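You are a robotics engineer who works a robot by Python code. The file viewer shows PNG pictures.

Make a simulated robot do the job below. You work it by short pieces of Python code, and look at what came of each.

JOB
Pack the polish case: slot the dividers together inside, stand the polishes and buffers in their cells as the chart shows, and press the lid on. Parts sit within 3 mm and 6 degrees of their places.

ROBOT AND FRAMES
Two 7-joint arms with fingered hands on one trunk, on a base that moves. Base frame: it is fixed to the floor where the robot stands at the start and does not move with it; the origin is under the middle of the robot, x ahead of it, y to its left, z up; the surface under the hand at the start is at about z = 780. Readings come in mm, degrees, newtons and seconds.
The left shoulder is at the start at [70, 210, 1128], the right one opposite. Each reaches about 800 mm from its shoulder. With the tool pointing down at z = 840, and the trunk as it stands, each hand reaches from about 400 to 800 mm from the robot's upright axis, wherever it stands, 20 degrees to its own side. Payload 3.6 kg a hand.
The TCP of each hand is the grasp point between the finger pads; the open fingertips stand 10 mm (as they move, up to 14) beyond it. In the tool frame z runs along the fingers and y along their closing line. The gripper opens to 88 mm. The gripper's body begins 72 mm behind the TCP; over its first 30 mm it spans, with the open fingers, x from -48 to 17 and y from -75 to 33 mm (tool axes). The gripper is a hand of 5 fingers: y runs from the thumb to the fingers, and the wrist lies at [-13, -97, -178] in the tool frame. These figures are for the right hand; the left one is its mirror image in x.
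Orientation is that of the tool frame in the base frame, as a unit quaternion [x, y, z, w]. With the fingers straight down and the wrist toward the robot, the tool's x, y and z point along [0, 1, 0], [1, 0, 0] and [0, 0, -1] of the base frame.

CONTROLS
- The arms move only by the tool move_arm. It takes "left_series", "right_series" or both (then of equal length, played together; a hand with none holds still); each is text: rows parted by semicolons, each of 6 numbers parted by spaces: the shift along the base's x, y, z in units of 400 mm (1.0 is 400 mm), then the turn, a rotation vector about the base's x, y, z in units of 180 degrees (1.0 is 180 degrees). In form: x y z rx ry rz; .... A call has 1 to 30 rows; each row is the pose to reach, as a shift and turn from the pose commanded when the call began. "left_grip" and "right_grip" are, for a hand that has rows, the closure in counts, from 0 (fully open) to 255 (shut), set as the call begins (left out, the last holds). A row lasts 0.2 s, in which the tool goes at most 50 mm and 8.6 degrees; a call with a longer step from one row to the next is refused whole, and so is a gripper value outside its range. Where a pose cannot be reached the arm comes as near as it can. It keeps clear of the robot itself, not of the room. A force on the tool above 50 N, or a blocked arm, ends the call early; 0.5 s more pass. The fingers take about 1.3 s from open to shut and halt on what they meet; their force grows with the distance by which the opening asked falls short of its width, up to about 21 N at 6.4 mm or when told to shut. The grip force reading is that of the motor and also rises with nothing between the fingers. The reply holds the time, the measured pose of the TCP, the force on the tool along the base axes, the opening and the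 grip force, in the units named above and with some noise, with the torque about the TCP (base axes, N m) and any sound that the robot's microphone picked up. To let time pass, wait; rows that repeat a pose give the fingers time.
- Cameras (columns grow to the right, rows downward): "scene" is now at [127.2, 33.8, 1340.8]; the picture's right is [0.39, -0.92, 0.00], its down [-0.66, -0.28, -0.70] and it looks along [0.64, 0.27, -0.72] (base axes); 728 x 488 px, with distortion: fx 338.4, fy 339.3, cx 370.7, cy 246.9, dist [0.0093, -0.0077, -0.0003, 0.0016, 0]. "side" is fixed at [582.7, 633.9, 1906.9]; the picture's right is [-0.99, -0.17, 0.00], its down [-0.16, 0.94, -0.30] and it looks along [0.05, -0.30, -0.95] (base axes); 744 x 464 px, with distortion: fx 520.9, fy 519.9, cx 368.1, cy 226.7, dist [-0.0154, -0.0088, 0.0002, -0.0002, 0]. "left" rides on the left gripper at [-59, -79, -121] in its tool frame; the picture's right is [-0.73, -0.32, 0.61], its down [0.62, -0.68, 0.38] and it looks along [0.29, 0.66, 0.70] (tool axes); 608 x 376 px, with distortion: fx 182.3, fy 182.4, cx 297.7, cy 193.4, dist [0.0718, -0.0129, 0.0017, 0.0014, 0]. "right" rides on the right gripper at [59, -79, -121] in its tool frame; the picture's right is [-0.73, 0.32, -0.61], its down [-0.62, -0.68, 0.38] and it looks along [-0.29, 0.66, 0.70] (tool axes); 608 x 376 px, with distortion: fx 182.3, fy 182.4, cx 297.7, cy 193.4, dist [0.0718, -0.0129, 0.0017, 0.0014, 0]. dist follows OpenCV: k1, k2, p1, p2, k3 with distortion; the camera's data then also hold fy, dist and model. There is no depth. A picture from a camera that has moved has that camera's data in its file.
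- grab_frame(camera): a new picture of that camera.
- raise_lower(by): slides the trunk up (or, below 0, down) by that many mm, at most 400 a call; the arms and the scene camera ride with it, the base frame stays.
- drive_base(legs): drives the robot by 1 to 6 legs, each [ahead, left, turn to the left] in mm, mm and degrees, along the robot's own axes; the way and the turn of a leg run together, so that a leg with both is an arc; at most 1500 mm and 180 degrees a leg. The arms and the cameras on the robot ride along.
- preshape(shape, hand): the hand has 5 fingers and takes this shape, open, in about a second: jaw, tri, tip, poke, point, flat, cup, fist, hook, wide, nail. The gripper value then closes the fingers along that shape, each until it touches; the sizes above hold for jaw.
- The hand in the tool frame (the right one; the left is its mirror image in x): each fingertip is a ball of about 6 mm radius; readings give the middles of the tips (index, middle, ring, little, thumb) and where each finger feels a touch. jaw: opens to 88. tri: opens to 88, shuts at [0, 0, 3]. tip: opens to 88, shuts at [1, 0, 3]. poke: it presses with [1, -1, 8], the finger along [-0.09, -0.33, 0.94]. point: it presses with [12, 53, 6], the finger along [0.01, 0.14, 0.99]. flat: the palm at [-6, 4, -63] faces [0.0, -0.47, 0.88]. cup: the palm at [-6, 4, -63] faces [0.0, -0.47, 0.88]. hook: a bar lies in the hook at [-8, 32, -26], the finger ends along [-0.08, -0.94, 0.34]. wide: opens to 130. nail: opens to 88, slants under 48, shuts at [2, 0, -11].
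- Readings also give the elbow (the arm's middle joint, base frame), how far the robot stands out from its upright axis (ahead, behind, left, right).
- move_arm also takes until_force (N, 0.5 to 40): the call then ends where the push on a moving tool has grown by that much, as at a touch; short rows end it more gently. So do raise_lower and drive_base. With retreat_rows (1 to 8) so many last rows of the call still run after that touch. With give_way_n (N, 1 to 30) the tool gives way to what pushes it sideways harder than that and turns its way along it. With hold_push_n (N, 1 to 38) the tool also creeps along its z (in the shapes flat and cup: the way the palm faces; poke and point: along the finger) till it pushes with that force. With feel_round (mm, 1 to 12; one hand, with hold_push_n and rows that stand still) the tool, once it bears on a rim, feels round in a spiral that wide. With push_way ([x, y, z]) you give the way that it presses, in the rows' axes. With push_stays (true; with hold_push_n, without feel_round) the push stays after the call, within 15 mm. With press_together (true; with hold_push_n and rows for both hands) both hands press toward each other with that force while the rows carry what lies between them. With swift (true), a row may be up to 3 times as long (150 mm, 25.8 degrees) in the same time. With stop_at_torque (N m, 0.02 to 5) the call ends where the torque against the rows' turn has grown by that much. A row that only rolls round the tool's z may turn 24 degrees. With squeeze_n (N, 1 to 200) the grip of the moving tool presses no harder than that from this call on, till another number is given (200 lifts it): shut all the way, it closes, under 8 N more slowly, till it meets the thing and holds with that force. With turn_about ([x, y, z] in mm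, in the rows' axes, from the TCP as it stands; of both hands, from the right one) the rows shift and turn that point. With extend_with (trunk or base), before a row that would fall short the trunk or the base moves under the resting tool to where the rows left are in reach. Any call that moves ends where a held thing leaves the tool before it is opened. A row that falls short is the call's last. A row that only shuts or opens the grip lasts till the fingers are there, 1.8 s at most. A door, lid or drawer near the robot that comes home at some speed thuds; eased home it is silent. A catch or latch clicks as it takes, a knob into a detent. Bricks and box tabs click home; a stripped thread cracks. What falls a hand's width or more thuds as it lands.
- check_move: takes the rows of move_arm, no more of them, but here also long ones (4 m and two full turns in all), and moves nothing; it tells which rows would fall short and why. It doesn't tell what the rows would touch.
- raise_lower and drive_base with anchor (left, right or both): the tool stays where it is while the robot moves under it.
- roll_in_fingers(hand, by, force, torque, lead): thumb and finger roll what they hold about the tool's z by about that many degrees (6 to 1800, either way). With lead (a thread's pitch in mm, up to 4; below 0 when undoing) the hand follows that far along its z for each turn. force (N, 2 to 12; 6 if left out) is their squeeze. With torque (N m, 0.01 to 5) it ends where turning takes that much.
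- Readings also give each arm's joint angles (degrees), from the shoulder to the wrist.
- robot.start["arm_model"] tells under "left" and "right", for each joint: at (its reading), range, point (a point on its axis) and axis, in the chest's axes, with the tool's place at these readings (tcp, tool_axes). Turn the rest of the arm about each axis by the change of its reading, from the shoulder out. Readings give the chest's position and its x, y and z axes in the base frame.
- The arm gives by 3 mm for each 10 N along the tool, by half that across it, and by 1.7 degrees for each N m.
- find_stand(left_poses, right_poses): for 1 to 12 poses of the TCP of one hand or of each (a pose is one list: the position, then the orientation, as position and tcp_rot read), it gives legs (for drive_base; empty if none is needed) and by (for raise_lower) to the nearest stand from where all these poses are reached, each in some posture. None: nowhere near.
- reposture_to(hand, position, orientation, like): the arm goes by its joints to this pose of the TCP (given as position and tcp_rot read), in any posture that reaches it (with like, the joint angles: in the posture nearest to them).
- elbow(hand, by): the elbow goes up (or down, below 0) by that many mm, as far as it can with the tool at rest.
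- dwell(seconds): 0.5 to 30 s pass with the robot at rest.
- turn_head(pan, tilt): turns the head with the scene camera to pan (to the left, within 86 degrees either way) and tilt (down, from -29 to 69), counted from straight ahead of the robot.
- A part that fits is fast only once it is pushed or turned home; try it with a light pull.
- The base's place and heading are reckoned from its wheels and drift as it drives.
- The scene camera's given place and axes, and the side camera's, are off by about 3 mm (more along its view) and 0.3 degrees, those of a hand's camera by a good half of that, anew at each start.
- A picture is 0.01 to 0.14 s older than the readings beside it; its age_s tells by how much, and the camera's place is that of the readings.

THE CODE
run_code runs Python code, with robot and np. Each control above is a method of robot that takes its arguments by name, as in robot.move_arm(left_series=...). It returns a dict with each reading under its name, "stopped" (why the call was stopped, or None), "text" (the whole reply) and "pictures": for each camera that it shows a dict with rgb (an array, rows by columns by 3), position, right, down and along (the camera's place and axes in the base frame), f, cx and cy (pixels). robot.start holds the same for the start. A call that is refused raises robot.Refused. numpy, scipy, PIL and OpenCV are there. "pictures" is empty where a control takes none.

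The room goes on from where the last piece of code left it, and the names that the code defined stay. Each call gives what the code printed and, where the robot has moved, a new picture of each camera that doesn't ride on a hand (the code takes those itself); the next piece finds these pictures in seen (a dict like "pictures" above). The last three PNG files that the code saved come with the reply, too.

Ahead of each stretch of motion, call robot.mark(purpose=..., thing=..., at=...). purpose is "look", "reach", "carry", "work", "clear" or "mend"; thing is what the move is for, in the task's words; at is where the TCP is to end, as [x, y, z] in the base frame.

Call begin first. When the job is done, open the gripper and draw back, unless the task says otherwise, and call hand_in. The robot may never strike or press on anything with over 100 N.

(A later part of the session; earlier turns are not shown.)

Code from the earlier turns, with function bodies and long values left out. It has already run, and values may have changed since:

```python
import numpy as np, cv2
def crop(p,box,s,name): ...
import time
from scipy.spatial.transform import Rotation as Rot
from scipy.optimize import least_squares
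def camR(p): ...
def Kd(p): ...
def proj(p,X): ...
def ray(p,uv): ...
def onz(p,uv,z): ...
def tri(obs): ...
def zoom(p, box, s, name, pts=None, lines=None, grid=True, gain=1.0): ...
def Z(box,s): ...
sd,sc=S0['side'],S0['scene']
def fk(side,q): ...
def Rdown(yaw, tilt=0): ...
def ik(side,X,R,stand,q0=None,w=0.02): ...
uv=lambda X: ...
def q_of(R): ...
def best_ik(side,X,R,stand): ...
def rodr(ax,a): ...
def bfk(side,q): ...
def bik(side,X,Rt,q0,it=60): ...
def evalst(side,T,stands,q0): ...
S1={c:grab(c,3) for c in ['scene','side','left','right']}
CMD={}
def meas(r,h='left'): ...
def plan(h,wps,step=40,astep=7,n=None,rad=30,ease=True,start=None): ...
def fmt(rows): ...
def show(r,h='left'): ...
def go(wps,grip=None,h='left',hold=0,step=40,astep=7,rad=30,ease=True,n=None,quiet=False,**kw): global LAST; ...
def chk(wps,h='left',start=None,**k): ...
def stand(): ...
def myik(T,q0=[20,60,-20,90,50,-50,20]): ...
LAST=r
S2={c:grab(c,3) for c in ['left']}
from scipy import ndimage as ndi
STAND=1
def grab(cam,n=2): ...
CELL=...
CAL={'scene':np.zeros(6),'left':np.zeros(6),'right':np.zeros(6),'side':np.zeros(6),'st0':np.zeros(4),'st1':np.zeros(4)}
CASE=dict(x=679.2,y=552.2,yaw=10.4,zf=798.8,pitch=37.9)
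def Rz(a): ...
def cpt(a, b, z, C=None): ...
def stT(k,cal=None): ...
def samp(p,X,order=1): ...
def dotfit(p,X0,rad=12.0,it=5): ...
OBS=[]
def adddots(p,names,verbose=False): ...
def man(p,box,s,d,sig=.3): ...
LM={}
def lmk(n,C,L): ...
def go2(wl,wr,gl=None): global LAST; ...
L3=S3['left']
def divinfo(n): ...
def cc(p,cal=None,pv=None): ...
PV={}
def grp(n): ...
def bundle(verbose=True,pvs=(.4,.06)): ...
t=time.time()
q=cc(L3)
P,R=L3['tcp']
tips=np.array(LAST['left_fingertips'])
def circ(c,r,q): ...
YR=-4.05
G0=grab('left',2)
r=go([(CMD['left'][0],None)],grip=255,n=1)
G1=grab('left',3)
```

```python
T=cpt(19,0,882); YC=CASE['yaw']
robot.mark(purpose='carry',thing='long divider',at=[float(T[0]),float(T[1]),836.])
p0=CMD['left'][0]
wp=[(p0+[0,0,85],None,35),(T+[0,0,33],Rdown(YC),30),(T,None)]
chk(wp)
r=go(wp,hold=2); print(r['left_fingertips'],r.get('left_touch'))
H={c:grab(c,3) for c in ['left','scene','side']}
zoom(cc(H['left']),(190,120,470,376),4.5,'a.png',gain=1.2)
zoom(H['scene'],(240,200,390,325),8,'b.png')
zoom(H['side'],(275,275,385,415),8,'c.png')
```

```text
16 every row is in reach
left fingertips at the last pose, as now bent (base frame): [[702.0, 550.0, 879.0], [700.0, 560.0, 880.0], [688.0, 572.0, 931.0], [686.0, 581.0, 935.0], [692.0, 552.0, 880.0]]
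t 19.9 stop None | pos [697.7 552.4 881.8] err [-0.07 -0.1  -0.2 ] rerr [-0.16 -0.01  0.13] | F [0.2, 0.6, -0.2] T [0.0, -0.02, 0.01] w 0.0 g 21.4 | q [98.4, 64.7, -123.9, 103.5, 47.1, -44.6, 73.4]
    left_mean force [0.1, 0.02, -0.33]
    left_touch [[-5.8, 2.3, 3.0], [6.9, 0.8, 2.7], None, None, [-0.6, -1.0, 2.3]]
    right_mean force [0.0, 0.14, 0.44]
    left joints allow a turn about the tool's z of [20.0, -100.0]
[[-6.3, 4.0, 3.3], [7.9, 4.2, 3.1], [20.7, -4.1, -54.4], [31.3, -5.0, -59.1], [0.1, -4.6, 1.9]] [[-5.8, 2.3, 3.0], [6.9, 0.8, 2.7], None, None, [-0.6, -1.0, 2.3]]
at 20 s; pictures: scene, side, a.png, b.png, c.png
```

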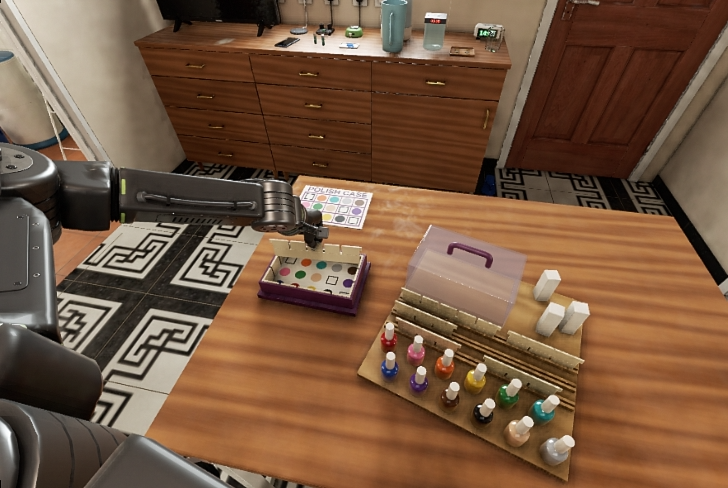

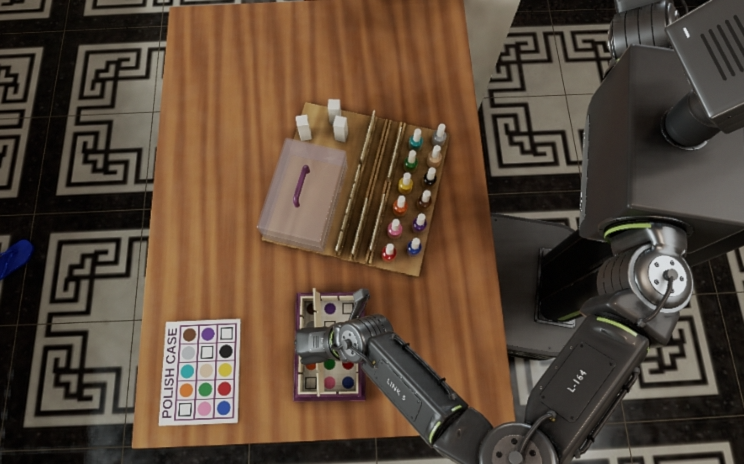

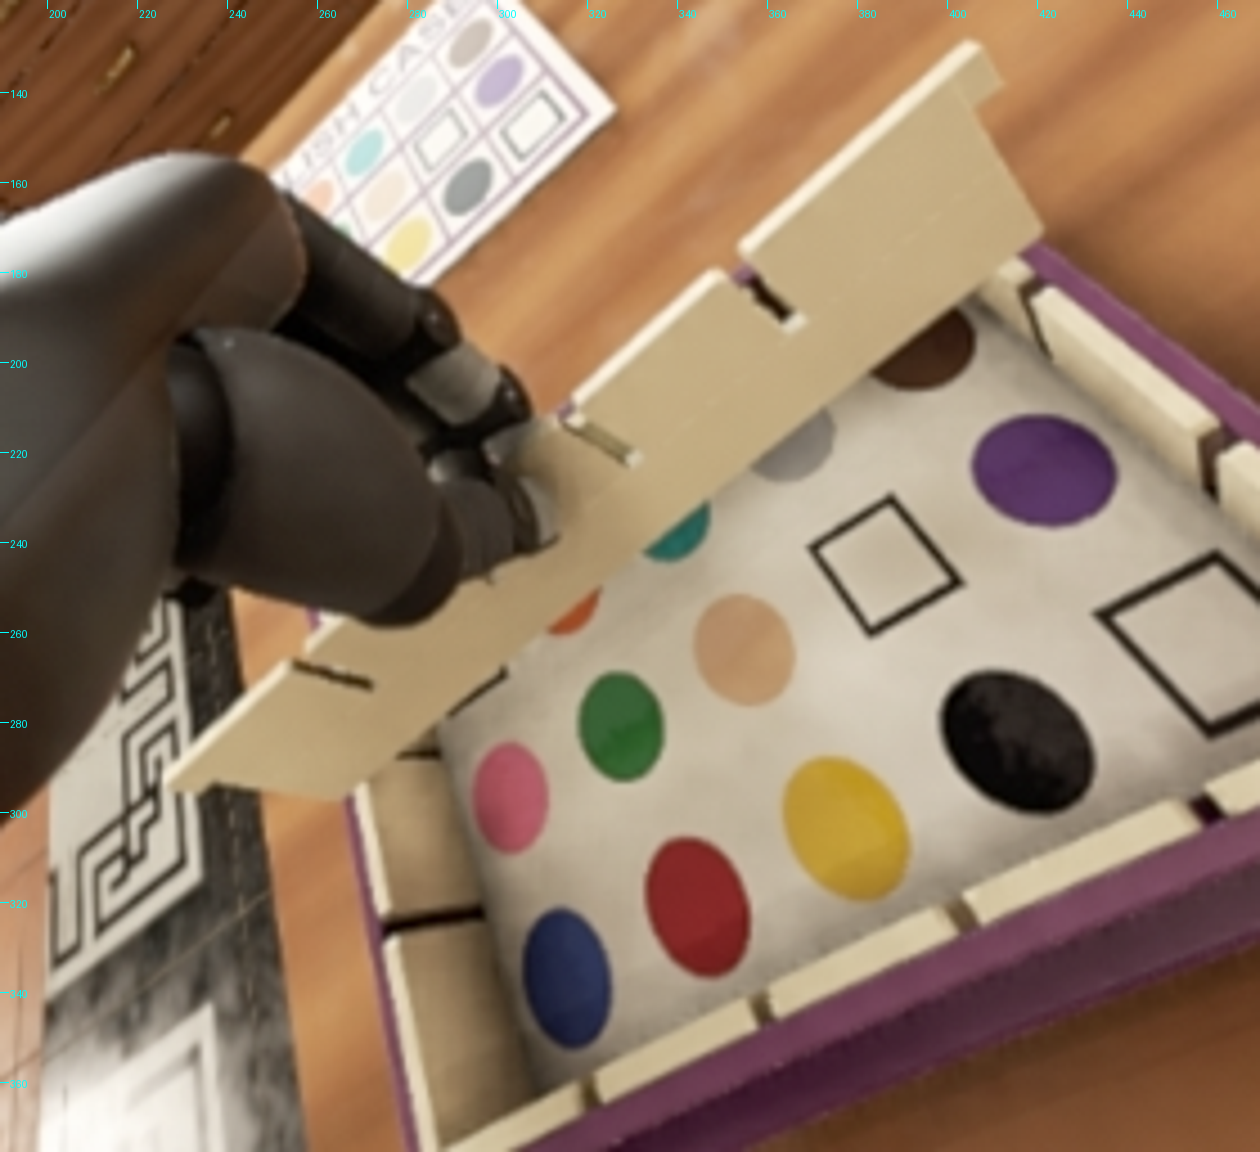

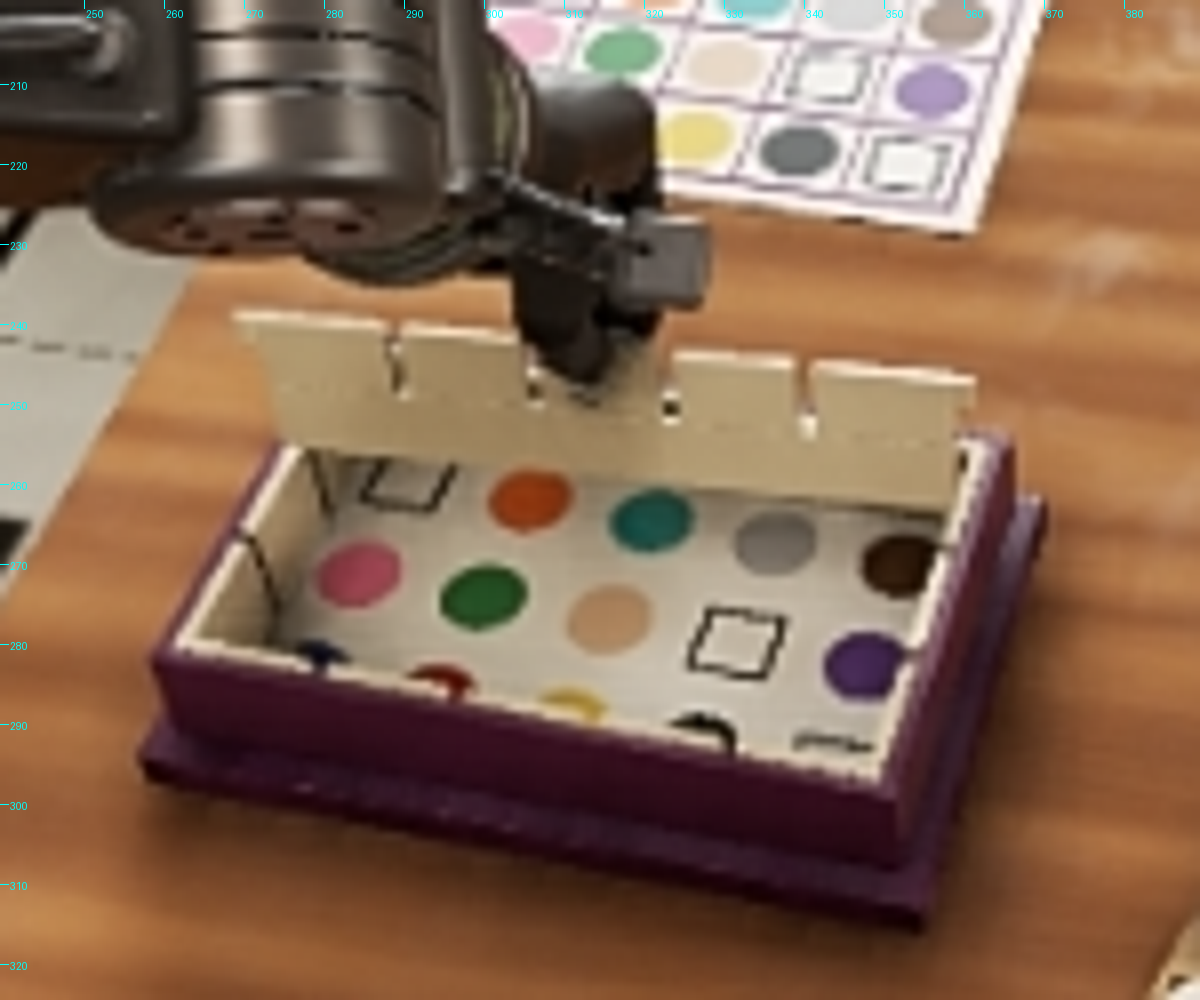

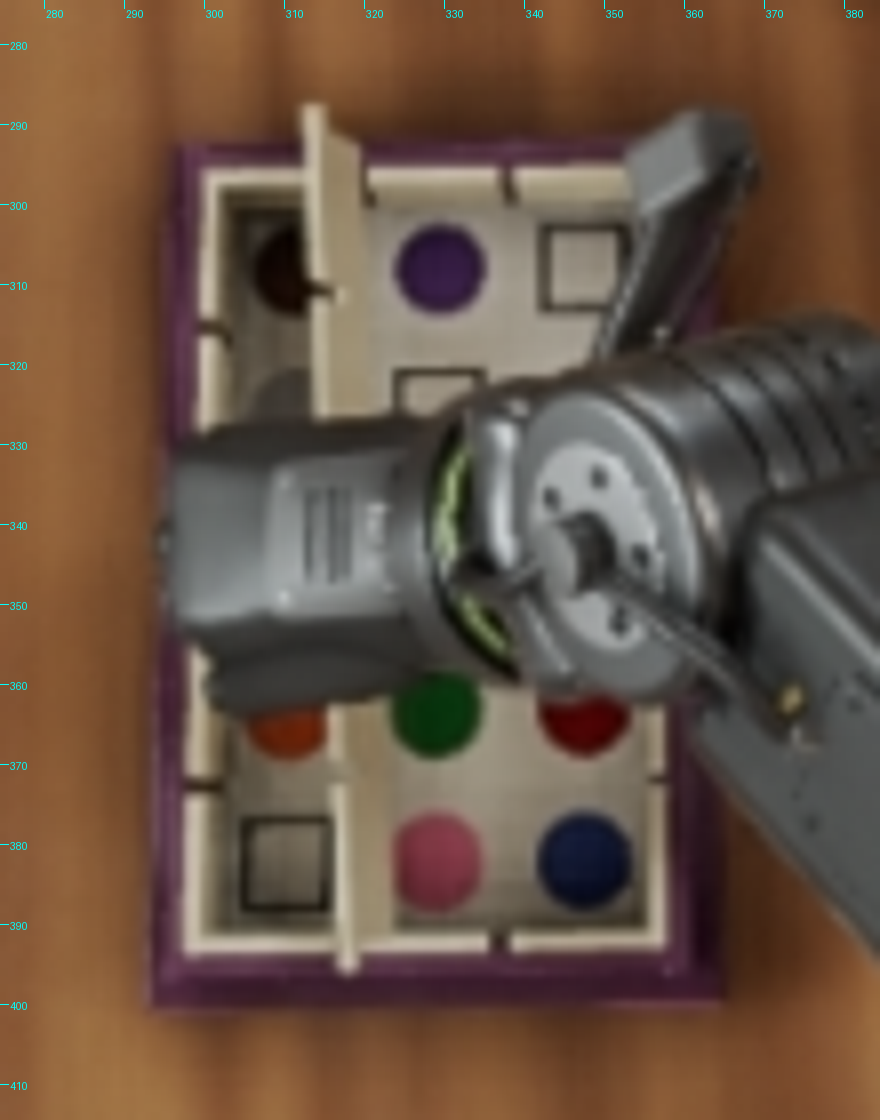

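```python
HL=H['left']
n0=len(OBS)
adddots(HL,['purple','black','beige','yellow','green','red','pink','blue'],True)
adddots(H['scene'],['orange','teal','gray','pink','green','beige'])
zoom(cc(HL),(385,120,535,300),6,'a.png',gain=1.0)
zoom(cc(HL),(215,240,365,376),8,'b.png',gain=1.0)
```

```text
left purple [420.71 223.85] [-0.01  0.8   0.  ] 12.2 48 0.11 True
left black [414.63 283.78] [-0.09  0.73  0.  ] 12.1 48 0.06 True
left beige [354.45 263.63] [-0.02  0.91  0.  ] 12.4 48 0.08 True
left yellow [376.81 303.01] [-0.09  0.88  0.  ] 12.2 45 0.04 True
left green [327.26 280.66] [-0.03  0.86  0.  ] 12.2 48 0.07 True
left red [344.11 320.41] [-0.12  0.92  0.  ] 12.2 48 0.07 True
left pink [302.77 296.45] [-0.1   0.79  0.  ] 12.3 34 0.11 True
left blue [315.2  336.35] [-0.11  0.82  0.  ] 12.2 44 0.06 True
left ['purple', 'black', 'beige', 'yellow', 'green', 'red', 'pink', 'blue']
scene ['orange', 'teal', 'green', 'beige']
at 20 s; pictures: a.png, b.png
```

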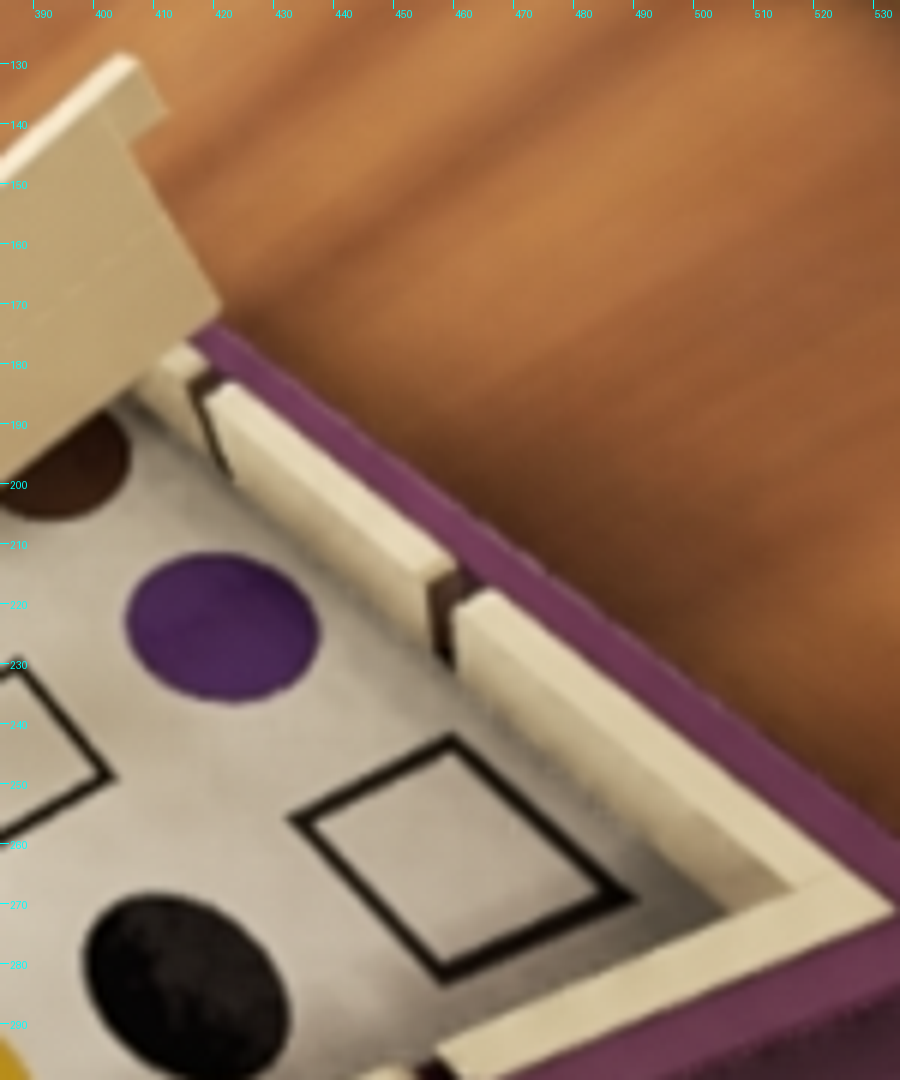

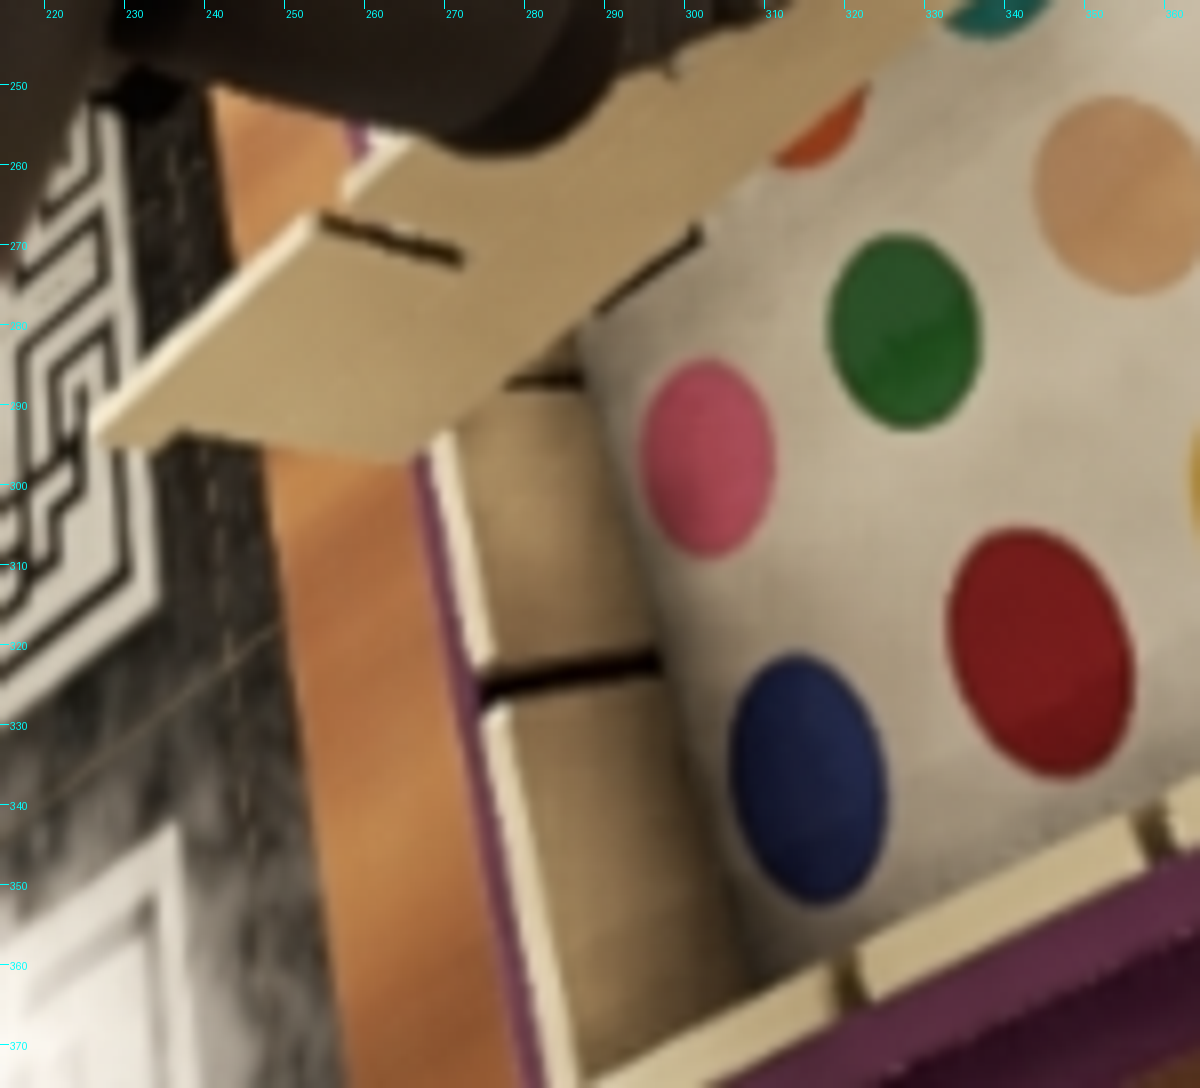

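```python
man(HL,(385,120),6,{'e_-1_-0.5':(457,589),'e_-1_0.5':(209,379)},.4)
man(HL,(215,240),8,{'e_1_-0.5':(487,689),'w_-1_1.5':(848,976),'w_-1_0.5':(1155,835)},.4)
man(HL,(190,120),4.5,{'w_-1_-0.5':(962,913),'w_-1_-1.5':(1205,804)},.4)
bundle()
def tocase(X):
    X=np.atleast_2d(X); return (X-cpt(0,0,0))@Rz(CASE['yaw'])
q=cc(HL,pv=PV[id(HL)]); za=Z((385,120),6); zb=Z((215,240),8)
print(tocase(onz(q,[za(*u) for u in [(425,585),(457,568),(455,608),(491,590),(186,378),(212,366),(205,394),(230,380),(795,890),(897,908),(545,574),(850,805)]],CASE['zt'])))
print(tocase(onz(q,[zb(*u) for u in [(495,662),(478,670),(501,706),(483,716),(828,960),(838,1006),(859,944),(875,992),(1128,814),(1152,860),(1162,798),(1180,845)]],CASE['zt'])))
print(tocase(onz(q,[zb(*u) for u in [(658,648),(662,676),(583,372),(586,393)]],CASE['zf'])))
```

```text
side [ 583.  634. 1907.] 56 rms 0.2 worst B_NL 0.73 pv None
scene [ 127.   34. 1341.] 46 rms 0.25 worst B_NR 0.82 pv [ 0.   -0.01  0.02 -0.02 -0.   -0.01]
scene [ 279.  244. 1398.] 34 rms 0.18 worst D3L_r 0.44 pv [ 0.05 -0.03  0.    0.01 -0.01  0.02]
left [ 458.  545. 1241.] 8 rms 0.05 worst dot_green 0.08 pv [ 0.06 -0.15  0.21 -0.02 -0.03 -0.04]
left [ 575.  438. 1106.] 24 rms 0.33 worst e_1_-0.5 0.84 pv [ 0.16  0.45  0.06  0.05 -0.01  0.07]
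scene [ 280.  244. 1402.] 10 rms 0.33 worst e_1_0.5 0.89 pv [-0.02 -0.03 -0.02 -0.01  0.02  0.  ]
left [ 565.   56. 1001.] 29 rms 0.21 worst A_NL 0.57 pv [-0.26  0.   -0.25 -0.02  0.04  0.  ]
left [ 631.  480. 1003.] 15 rms 0.37 worst w_-1_1.5 1.27 pv [ 0.02 -0.27 -0.01 -0.04 -0.   -0.01]
scene [ 279.  242. 1398.] 4 rms 0.03 worst dot_beige 0.05 pv [0.   0.06 0.01 0.02 0.   0.  ]
{'scene': [0.78, -0.55, 2.14, 0.11, 0.18, 0.19], 'left': [-0.03, 0.25, -1.02, 0.02, -0.03, 0.2], 'right': [0.0, -0.0, 0.0, -0.0, 0.0, -0.0], 'side': [3.83, -2.03, 3.12, -0.02, 0.14, -0.16], 'st0': [0.74, -2.76, 0.03, -0.14], 'st1': [0.0, 0.0, -0.0, 0.0]}
{'x': 678.64, 'y': 549.3, 'yaw': 10.35, 'zf': 797.34, 'pitch': 37.92, 'zt': 830.8, 'ha': 57.52, 'hb': 95.32} cost 97.7644433924611
[[ -17.38  -93.03  830.8 ]
 [ -17.45  -96.69  830.8 ]
 [ -21.02  -93.19  830.8 ]
 [ -21.16  -97.13  830.8 ]
 [  20.99  -93.78  830.8 ]
 [  20.33  -97.16  830.8 ]
 [  17.43  -93.76  830.8 ]
 [  17.14  -97.21  830.8 ]
 [ -55.34  -93.13  830.8 ]
 [ -59.23  -97.5   830.8 ]
 [ -22.32 -101.95  830.8 ]
 [ -51.32 -102.01  830.8 ]]
[[-16.44  93.6  830.8 ]
 [-16.16  96.62 830.8 ]
 [-20.91  94.04 830.8 ]
 [-20.78  97.23 830.8 ]
 [-55.26  57.92 830.8 ]
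 [-58.57  58.35 830.8 ]
 [-55.26  53.75 830.8 ]
 [-58.86  53.63 830.8 ]
 [-55.6   20.2  830.8 ]
 [-59.09  19.82 830.8 ]
 [-55.64  16.27 830.8 ]
 [-58.99  16.56 830.8 ]]
[[-17.58  93.25 797.34]
 [-20.69  93.84 797.34]
 [ 20.18  93.43 797.34]
 [ 17.19  93.93 797.34]]
at 20 s; pictures: none, as the robot has not moved
```

```python
CASE['pitch']=38.0
def imsamp(p,u):
    if 'sp' not in p: p['sp']=[ndi.spline_filter(p['rgb'][...,k].astype(np.float64),3) for k in range(3)]
    sh=u.shape[:-1]; u=u.reshape(-1,2)
    return np.stack([ndi.map_coordinates(p['sp'][k],[u[:,1],u[:,0]],order=3,mode='nearest',prefilter=False) for k in range(3)],1).reshape(sh+(3,))
def edges(q,A,B,inside,w=2.5,sp=2.0,pol=0,minc=12):
    """find the edge near the projected 3-D segment A-B. inside: a 3-D direction; normal points away from it. pol +1: brighter inside"""
    L=np.linalg.norm(proj(q,A)-proj(q,B)); n=max(2,int(L/sp)); t=(np.arange(n)+.5)/n
    X=A+(B-A)*t[:,None]; u=proj(q,X); d=proj(q,X+(B-A)*1e-3)-u; d/=np.linalg.norm(d,axis=1,keepdims=True)
    nn=np.c_[-d[:,1],d[:,0]]; nn*=-np.sign(np.sum((proj(q,X+inside*.1)-u)*nn,1))[:,None]
    s=np.arange(-w-.5,w+.51,.1); I=sum(imsamp(q,u[:,None]+s[None,:,None]*nn[:,None]+k*d[:,None]) for k in(-.7,0,.7))/3
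    G=I[:,10:]-I[:,:-10]; s=s[5:-5]; g=np.linalg.norm(G,axis=2)
    if pol: g=g*(-pol*G.sum(2)>0)
    g2=g*np.exp(-(s/(1.6*w))**2); k=g2.argmax(1)
    out=[]
    H_,W_=q['rgb'].shape[:2]
    for i in range(n):
        j=k[i]
        while 0<j<len(s)-1 and (g[i,j+1]>g[i,j] or g[i,j-1]>g[i,j]): j+=1 if g[i,j+1]>g[i,j] else -1
        if 0<j<len(s)-1 and g[i,j]>minc and 2<u[i,0]<W_-3 and 2<u[i,1]<H_-3: out.append((t[i],u[i]+s[j]*nn[i],nn[i],g[i,j]))
    return out
def viewfix(p,names,sig=(1.0,.12),extra=(),verbose=True):
    """camera pose corrected so that the case's dots fall on the case model"""
    ob=[]
    for n in names:
        i,j=CELL[n]; X0=cpt(j*38,i*38,CASE['zf']); f=dotfit(p,X0)
        if f is not None and f[3]>=28 and f[4]<.4 and abs(f[2]-12.1)<.6: ob.append((X0,f[0],.1))
    ob+=list(extra)
    if not ob: print('no dots',p['cam']); return cc(p)
    X=np.array([o[0] for o in ob]); u=np.array([o[1] for o in ob]); sg=np.array([o[2] for o in ob])[:,None]
    s=least_squares(lambda v:np.r_[((proj(cc(p,pv=v),X)-u)/sg).ravel(),v/([sig[0]]*3+[sig[1]]*3)],np.zeros(6),loss='soft_l1',f_scale=2)
    if verbose: print(p['cam'],len(ob),'dots pv',s.x,'rms',(proj(cc(p,pv=s.x),X)-u).std().round(2))
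    return cc(p,pv=s.x)
DIM=dict(Le=102.2,Lb=96.5,H=44.5,He=9.,t=1.5)
# plate frame = tool frame at the ideal grasp: x along, y across (camera on -y), z down; origin: middle of the top edge
def plate_segs(D,cam,long=True):
    Le,Lb,Hh,He,t=[D[k] for k in('Le','Lb','H','He','t')]; ex,ey,ez=np.eye(3); S=[]
    P_=lambda *a:np.array(a,float)
    if long: tops=[(-Le+2,-62),(-52,-24),(62,Le-2)]; bots=[(-Lb+3,Lb-3)]
    else: tops=[(-Le+2,-20),(50,Le-2)]; bots=[(-Lb+2,-24),(-14,14),(24,Lb-2)]
    if cam=='side': tops=[(-Le+3,-62),(62,Le-3)] if long else [(-Le+3,-35),(35,Le-3)]
    for a,b in tops:
        S.append(('topfar',P_(a,t,0),P_(b,t,0),-ey,1)); 
        if cam!='scene': S.append(('topnear',P_(a,-t,0),P_(b,-t,0),ey,1))
    if cam!='side':
        for a,b in bots: S.append(('bot',P_(a,-t,Hh),P_(b,-t,Hh),-ez,0))
        for sg in(-1,1):
            S.append(('end%d'%sg,P_(sg*Lb,-t,He+4),P_(sg*Lb,-t,Hh-2),-sg*ex,0))
        if cam=='left':
            S.append(('ear',P_(-Le,-t,1.5),P_(-Le,-t,He-1.5),ex,0)); S.append(('earb',P_(-Le+1.5,-t,He),P_(-Lb-1.5,-t,He),-ez,0))
    return S
def fitplate(views,P0,R0,D,long=True,freeD=(),ws=(5,3,2,1.5),prior=None,verbose=True,skip=()):
    P=np.array(P0,float); R=R0.copy(); D=dict(D)
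    for w in ws:
        ob=[]
        for vi,q in enumerate(views):
            for k,(nm,A,B,ins,pol) in enumerate(plate_segs(D,q['cam'],long)):
                if (q['cam'],nm) in skip: continue
                e=edges(q,P+R@A,P+R@B,R@ins,w=w if q['cam']=='left' else max(1.,w/2.2),pol=pol,sp=2 if q['cam']=='left' else 1.5)
                if e: ob.append((vi,k,np.array([x[0] for x in e]),np.array([x[1] for x in e]),np.array([x[2] for x in e]),nm))
        def un(v):
            Dn=dict(D)
            for i,k in enumerate(freeD): Dn[k]=v[6+i]
            return P+R@v[:3],R@Rot.from_rotvec(np.radians(v[3:6])).as_matrix(),Dn
        def f(v,rep=False):
            Pn,Rn,Dn=un(v); SS=[plate_segs(Dn,q['cam'],long) for q in views]; res=[]
            for vi,k,t,u,nn,nm in ob:
                _,A,B,_,_=SS[vi][k]; e=np.sum((proj(views[vi],Pn+(A+(B-A)*t[:,None])@Rn.T)-u)*nn,1)
                if rep: print('  ',views[vi]['cam'],nm,len(e),'med %.2f mad %.2f'%(np.median(e),np.median(np.abs(e-np.median(e)))))
                res.append(e/.25*(1 if views[vi]['cam']=='left' else .8))
            if prior is not None: res.append(prior(Pn,Rn))
            return np.concatenate(res)
        s=least_squares(f,np.r_[np.zeros(6),[D[k] for k in freeD]],loss='cauchy',f_scale=max(1,w/1.5))
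        if verbose and w==ws[-1]: f(s.x,True)
        P,R,D=un(s.x)
    return P,R,D
def outline(P,R,D):
    Le,Lb,Hh,He,t=[D[k] for k in('Le','Lb','H','He','t')]
    o=np.array([[-Le,-t,0],[Le,-t,0],[Le,-t,He],[Lb,-t,He],[Lb,-t,Hh],[-Lb,-t,Hh],[-Lb,-t,He],[-Le,-t,He],[-Le,-t,0],[-Le,t,0],[Le,t,0]])
    return [P+o@R.T]
def report(P,R,D):
    Rt=Rdown(CASE['yaw']+YOFF); Lb,Hh=D['Lb'],D['H']
    print('bottom corners (a,b,z):',tocase(P+np.array([[-Lb,0,Hh],[Lb,0,Hh]])@R.T).tolist().__repr__()[:0],tocase(P+np.array([[-Lb,0,Hh],[Lb,0,Hh],[0,0,0]])@R.T).round(2).tolist(),'rot vs ideal (x,y,z tool)',np.degrees(Rot.from_matrix(Rt.T@R).as_rotvec()))
    Pt,Rtool=meas(LAST); print('in tool',Rtool.T@(P-Pt),np.degrees(Rot.from_matrix(Rtool.T@R).as_rotvec()),{k:round(float(v),2) for k,v in D.items()})
YOFF=0
VL=viewfix(HL,['purple','black','beige','yellow','green','red','pink','blue']); VC=viewfix(H['scene'],['orange','teal','gray','pink','green','beige']); VS=viewfix(H['side'],['purple','pink','blue','green'],sig=(.5,.03))
# rough start from picked corners
za=Z((385,120),6); zb=Z((215,240),8)
pk=[((-102.2,-1.5,0),za(137,61)),((-96.5,-1.5,44.5),za(222,303)),((96.5,-1.5,44.5),zb(385,465)),((102.2,-1.5,0),zb(98,440)),((-102.2,-1.5,9),za(168,110))]
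Pt,Rt=meas(LAST)
s=least_squares(lambda v:np.r_[(proj(VL,Pt+Rt@v[:3]+np.array([k[0] for k in pk])@(Rt@Rot.from_rotvec(np.radians(v[3:])).as_matrix()).T)-np.array([k[1] for k in pk])).ravel(),(v[:3]-[0,0,-6])/3],np.zeros(6)); print(s.x,s.fun)
P1=Pt+Rt@s.x[:3]; R1=Rt@Rot.from_rotvec(np.radians(s.x[3:])).as_matrix()
P,R,DL=fitplate([VL,VC,VS],P1,R1,DIM,freeD=('Le','Lb','H','He','t'),ws=(3,2,1.5)); report(P,R,DL)
zoom(VL,(215,120,440,320),5.5,'a.png',lines=outline(P,R,DL)); zoom(VC,(260,225,375,285),10,'b.png',lines=outline(P,R,DL)); zoom(VS,(295,280,345,402),9,'c.png',lines=outline(P,R,DL))
```

```text
left 8 dots pv [ 0.01 -0.68  0.26  0.03  0.01 -0.  ] rms 0.04
scene 4 dots pv [-0.01  0.12  0.01  0.03  0.01 -0.01] rms 0.02
side 3 dots pv [-0.06  0.1   0.22  0.01  0.   -0.  ] rms 0.08
[-0.25  1.34 -6.37  8.7  -2.42 -2.96] [ 0.39 -0.65 -0.6   1.31  2.74 -0.45 -1.92  0.07 -0.17 -0.1  -0.08  0.45 -0.12]
   left topfar 30 med -0.01 mad 0.00
   left topnear 31 med -0.00 mad 0.00
   left topfar 18 med -0.00 mad 0.00
   left topnear 18 med -0.00 mad 0.00
   left topfar 16 med -0.10 mad 0.15
   left topnear 17 med -0.01 mad 0.00
   left bot 89 med -0.01 mad 0.10
   left end-1 12 med -0.01 mad 0.05
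   left end1 11 med 0.01 mad 0.09
   left ear 3 med 0.00 mad 0.00
   left earb 2 med 0.00 mad 0.10
   scene topfar 11 med -0.20 mad 0.10
   scene topfar 8 med -0.15 mad 0.05
   scene topfar 10 med -0.10 mad 0.10
   scene bot 50 med -0.01 mad 0.10
   scene end-1 6 med -0.21 mad 0.15
   scene end1 6 med 0.06 mad 0.10
   side topfar 12 med -0.10 mad 0.10
   side topnear 11 med -0.10 mad 0.10
   side topfar 13 med 0.10 mad 0.20
   side topnear 13 med -0.01 mad 0.10
bottom corners (a,b,z):  [[18.45, -99.28, 849.59], [7.76, 93.25, 841.21], [19.9, -0.76, 888.59]] rot vs ideal (x,y,z tool) [ 9.   -2.73 -2.97]
in tool [-0.41  0.59 -6.79] [ 8.99 -2.56 -2.87] {'Le': 101.53, 'Lb': 96.51, 'H': 43.78, 'He': 8.7, 't': 1.68}
at 20 s; pictures: a.png, b.png, c.png
```

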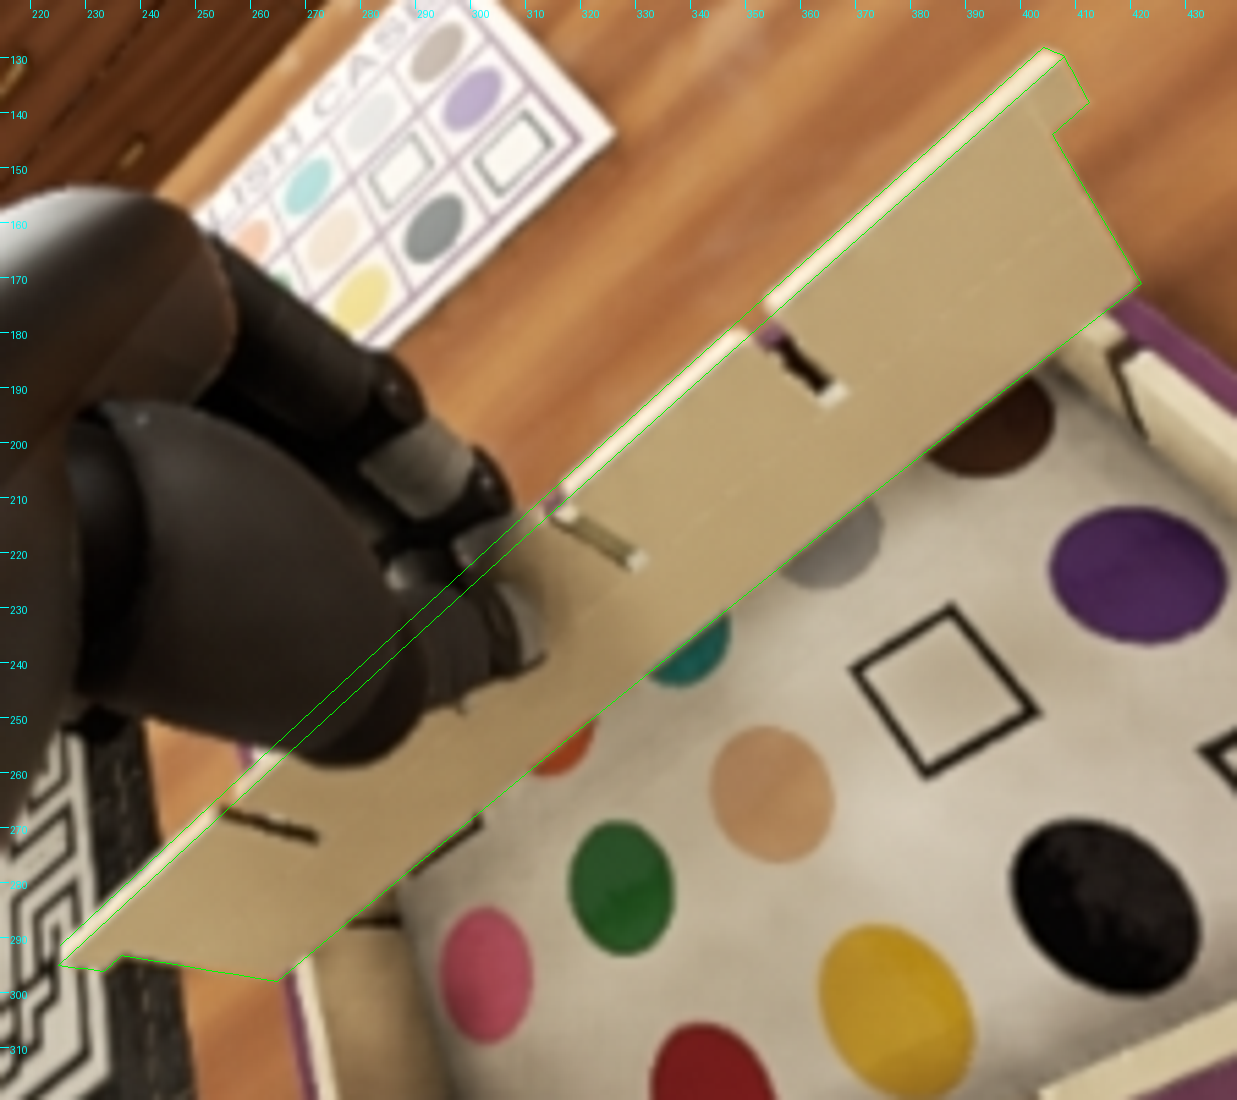

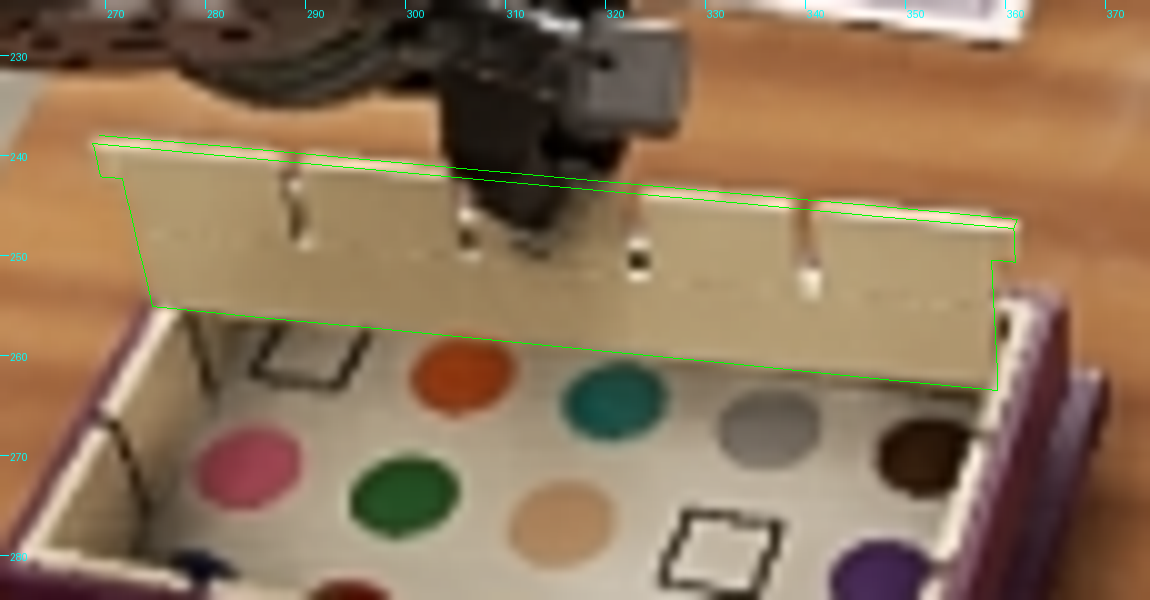

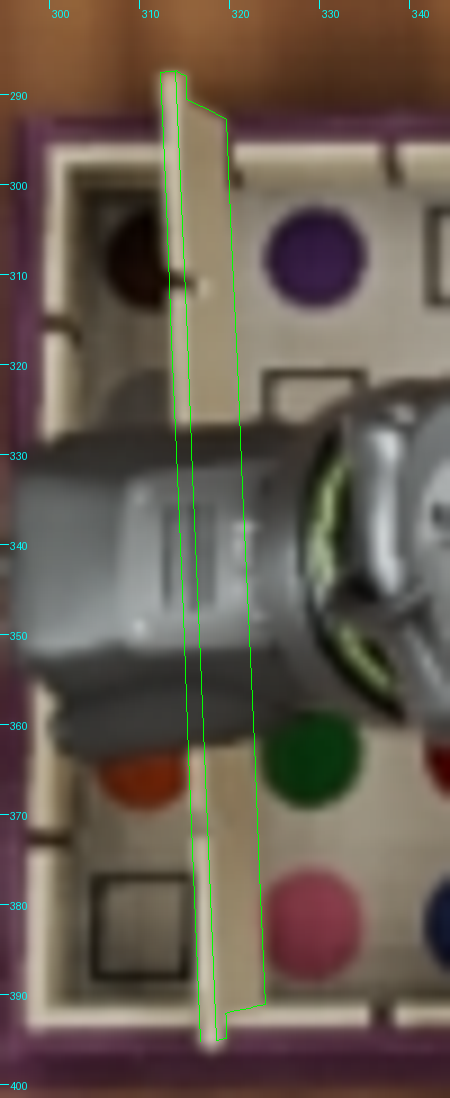

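```python
def tcp_for(P,R,Pd,Rd):
    Pc,Rc=CMD['left']; dR=Rd@R.T
    return Pd+dR@(Pc-P),dR@Rc
DOTS_L=['purple','black','beige','yellow','green','red','pink','blue']; DOTS_C=['orange','teal','gray','pink','green','beige']; DOTS_S=['purple','pink','blue','green']
def look(P,R,D,long=True,dl=None,dc=None,ds=None,n=2,verbose=False,ws=(4,2.5,1.5),cams=('left','scene','side'),skip=(),freeD=()):
    global H,VL,VC,VS
    H={c:grab(c,n) for c in ['left','scene','side']}
    VL=viewfix(H['left'],dl or DOTS_L); VC=viewfix(H['scene'],dc or DOTS_C); VS=viewfix(H['side'],ds or DOTS_S,sig=(.5,.03))
    P,R,D=fitplate([v for v in(VL,VC,VS) if v['cam'] in cams],P,R,D,long,ws=ws,verbose=verbose,skip=skip,freeD=freeD); report(P,R,D); return P,R
Pd=cpt(19,0,CASE['zt']+3+DL['H']); Rd=Rdown(CASE['yaw'])
r=go([tcp_for(P,R,Pd,Rd)],step=10,astep=3.5,hold=2); print(r['left_fingertips'],r.get('left_touch'))
P,R=look(Pd,Rd,DL,verbose=True)
zoom(VL,(215,120,440,320),5.5,'a.png',lines=outline(P,R,DL)); zoom(VS,(295,280,345,402),9,'c.png')
```

```text
t 21.3 stop None | pos [698.6 553.9 871.5] err [0.85 0.31 0.47] rerr [-0.13  0.11 -0.03] | F [0.2, -0.5, 0.4] T [0.03, -0.04, 0.0] w 0.0 g 20.9 | q [92.5, 66.7, -122.0, 107.2, 26.4, -44.4, 84.2]
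    left_mean force [0.4, -0.26, -0.43]
    left_touch [[-6.3, 2.5, 3.1], [7.8, 0.0, 2.9], None, None, [0.3, -2.5, 1.8]]
    right_mean force [-0.31, -0.24, 0.09]
    left joints allow a turn about the tool's z of [30.0, -130.0]
[[-6.3, 4.0, 3.3], [8.7, 2.7, 3.2], [20.7, -4.1, -54.4], [31.3, -5.0, -59.1], [0.8, -5.1, 1.6]] [[-6.3, 2.5, 3.1], [7.8, 0.0, 2.9], None, None, [0.3, -2.5, 1.8]]
left 8 dots pv [ 0.29 -0.48  1.1   0.05 -0.07 -0.04] rms 0.04
scene 3 dots pv [-0.05  0.08  0.03  0.02  0.01 -0.01] rms 0.02
side 4 dots pv [-0.08  0.06  0.21  0.    0.   -0.  ] rms 0.09
   left topfar 30 med -0.02 mad 0.10
   left topnear 31 med -0.08 mad 0.00
   left topfar 18 med -0.01 mad 0.10
   left topnear 18 med -0.04 mad 0.05
   left topfar 16 med -0.11 mad 0.10
   left topnear 17 med -0.10 mad 0.00
   left bot 81 med -0.01 mad 0.10
   left end-1 13 med 0.03 mad 0.10
   left end1 8 med -0.09 mad 0.35
   left ear 3 med -0.06 mad 0.00
   scene topfar 11 med -0.20 mad 0.10
   scene topfar 8 med -0.25 mad 0.05
   scene topfar 7 med -0.60 mad 0.10
   scene bot 42 med -0.00 mad 0.15
   scene end-1 5 med -0.19 mad 0.20
   scene end1 5 med 0.08 mad 0.40
   side topfar 12 med -0.09 mad 0.10
   side topnear 11 med -0.11 mad 0.10
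   side topfar 13 med -0.09 mad 0.10
   side topnear 13 med -0.01 mad 0.10
bottom corners (a,b,z):  [[19.72, -96.38, 833.64], [19.92, 96.64, 834.18], [20.22, 0.01, 877.69]] rot vs ideal (x,y,z tool) [0.52 0.16 0.06]
in tool [-0.64  0.76 -6.19] [ 9.4  -2.48 -2.93] {'Le': 101.53, 'Lb': 96.51, 'H': 43.78, 'He': 8.7, 't': 1.68}
at 21 s; pictures: scene, side, a.png, c.png
```

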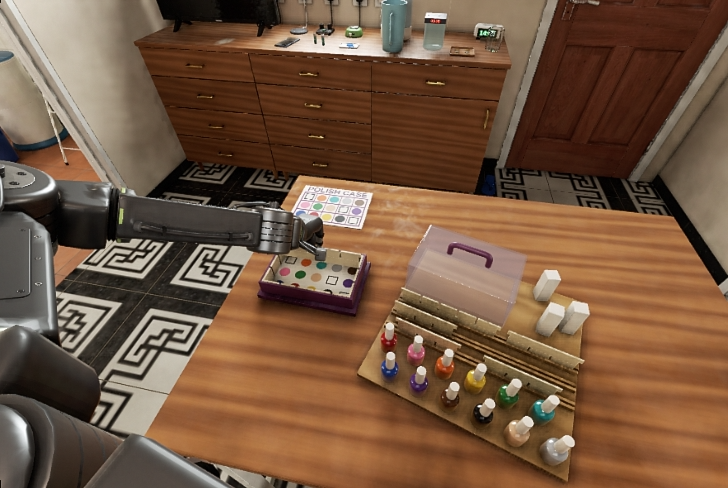

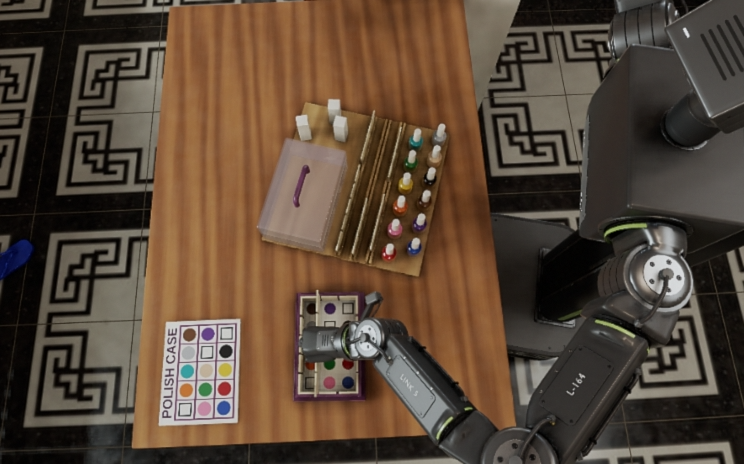

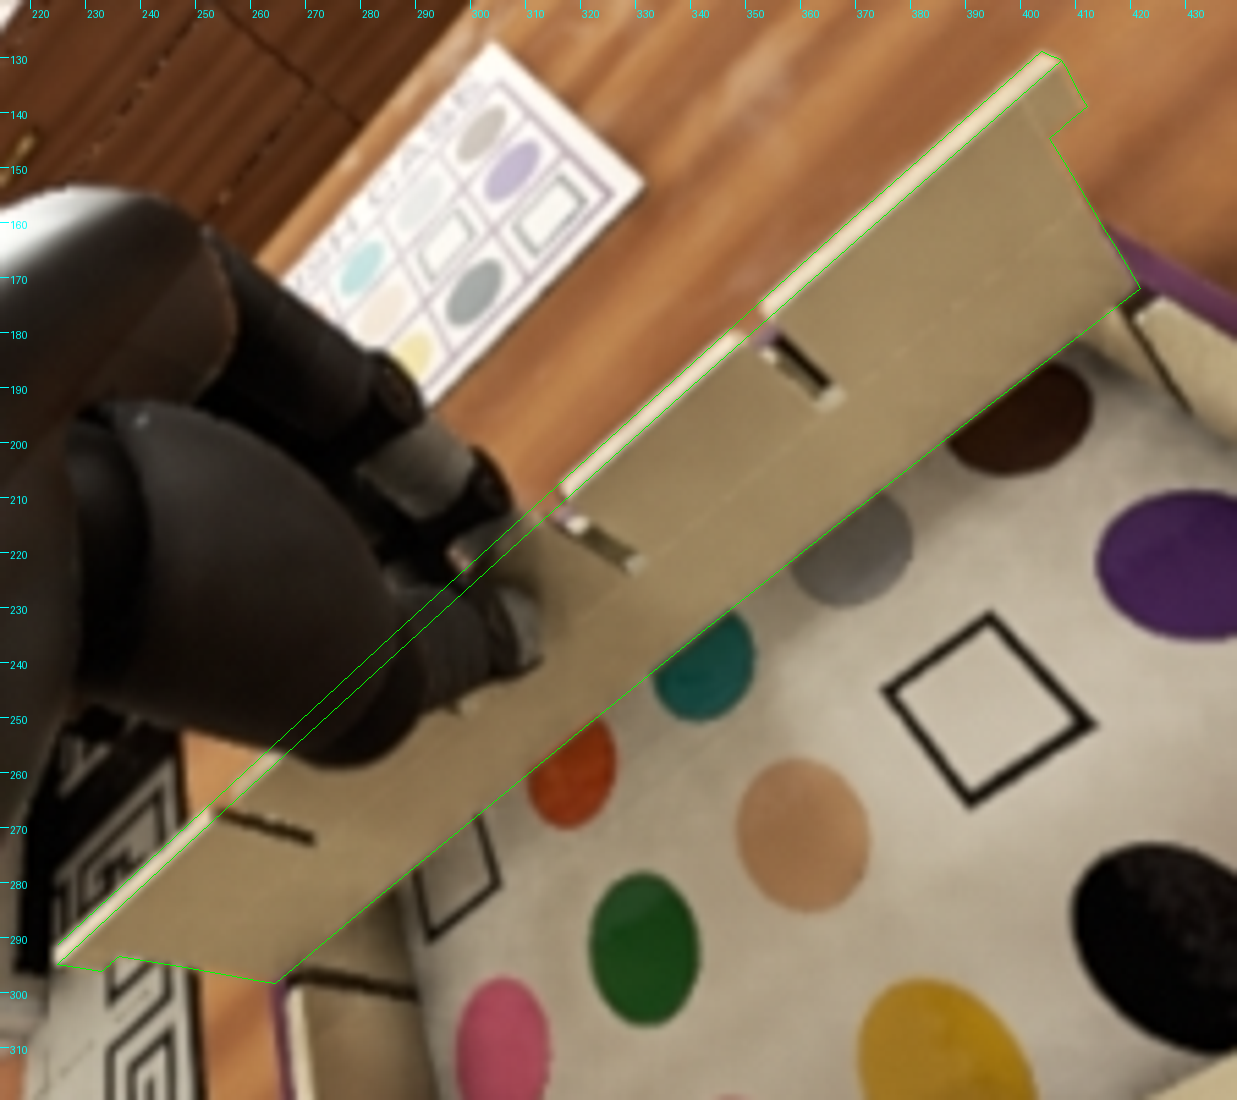

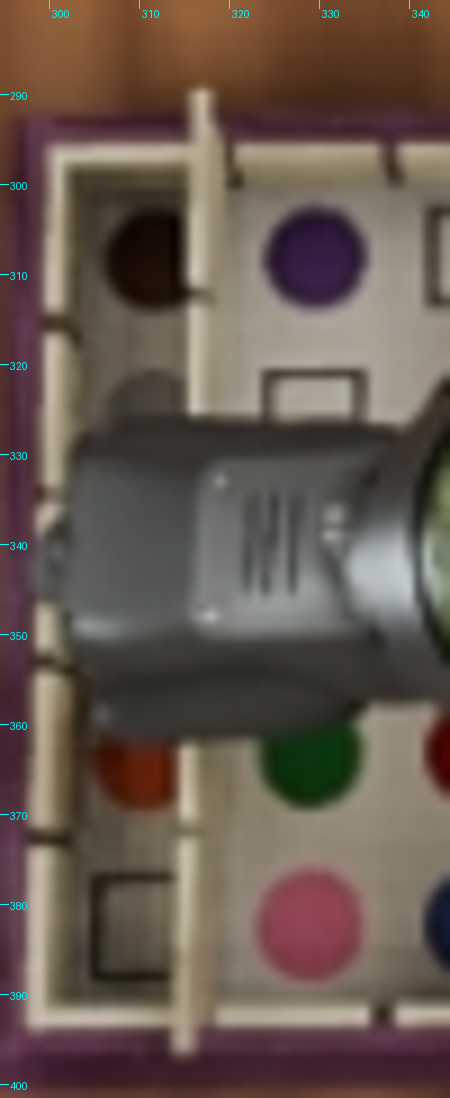

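```python
Pd=cpt(19,0,CASE['zt']+1.0+DL['H'])
r=go([tcp_for(P,R,Pd,Rd)],n=1,hold=2)
P,R=look(Pd,Rd,DL)
zoom(VL,(395,150,445,200),14,'a.png',lines=[[cpt(19+s,-93.5,CASE['zt']),cpt(19+s,-97.5,CASE['zt'])] for s in(-1.85,1.85)]); zoom(VL,(245,275,295,325),14,'b.png',lines=[[cpt(19+s,93.5,CASE['zt']),cpt(19+s,97.5,CASE['zt'])] for s in(-1.85,1.85)])
```

```text
t 22.0 stop None | pos [697.6 553.9 869.4] err [0.98 0.55 0.49] rerr [ 0.05  0.09 -0.1 ] | F [0.2, 0.6, -1.0] T [-0.02, -0.02, -0.01] w 0.0 g 21.1 | q [91.9, 66.9, -121.9, 107.6, 24.9, -44.7, 85.1]
    left_mean force [0.65, -0.08, 0.09]
    left_touch [[-5.6, 1.7, 2.6], [8.3, 1.3, 2.7], None, None, [1.1, -2.2, 2.6]]
    right_mean force [0.29, 0.4, 0.47]
    left joints allow a turn about the tool's z of [30.0, -130.0]
left 8 dots pv [-0.18 -1.72  1.17 -0.01  0.02  0.02] rms 0.09
scene 5 dots pv [-0.05  0.11  0.03  0.02  0.01 -0.01] rms 0.04
side 4 dots pv [-0.07  0.06  0.2   0.    0.   -0.  ] rms 0.08
bottom corners (a,b,z):  [[18.9, -96.06, 831.78], [19.0, 96.95, 832.67], [18.99, 0.25, 876.01]] rot vs ideal (x,y,z tool) [0.06 0.27 0.03]
in tool [-0.57  0.65 -6.63] [ 9.51 -2.39 -2.96] {'Le': 101.53, 'Lb': 96.51, 'H': 43.78, 'He': 8.7, 't': 1.68}
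at 22 s; pictures: scene, side, a.png, b.png
```

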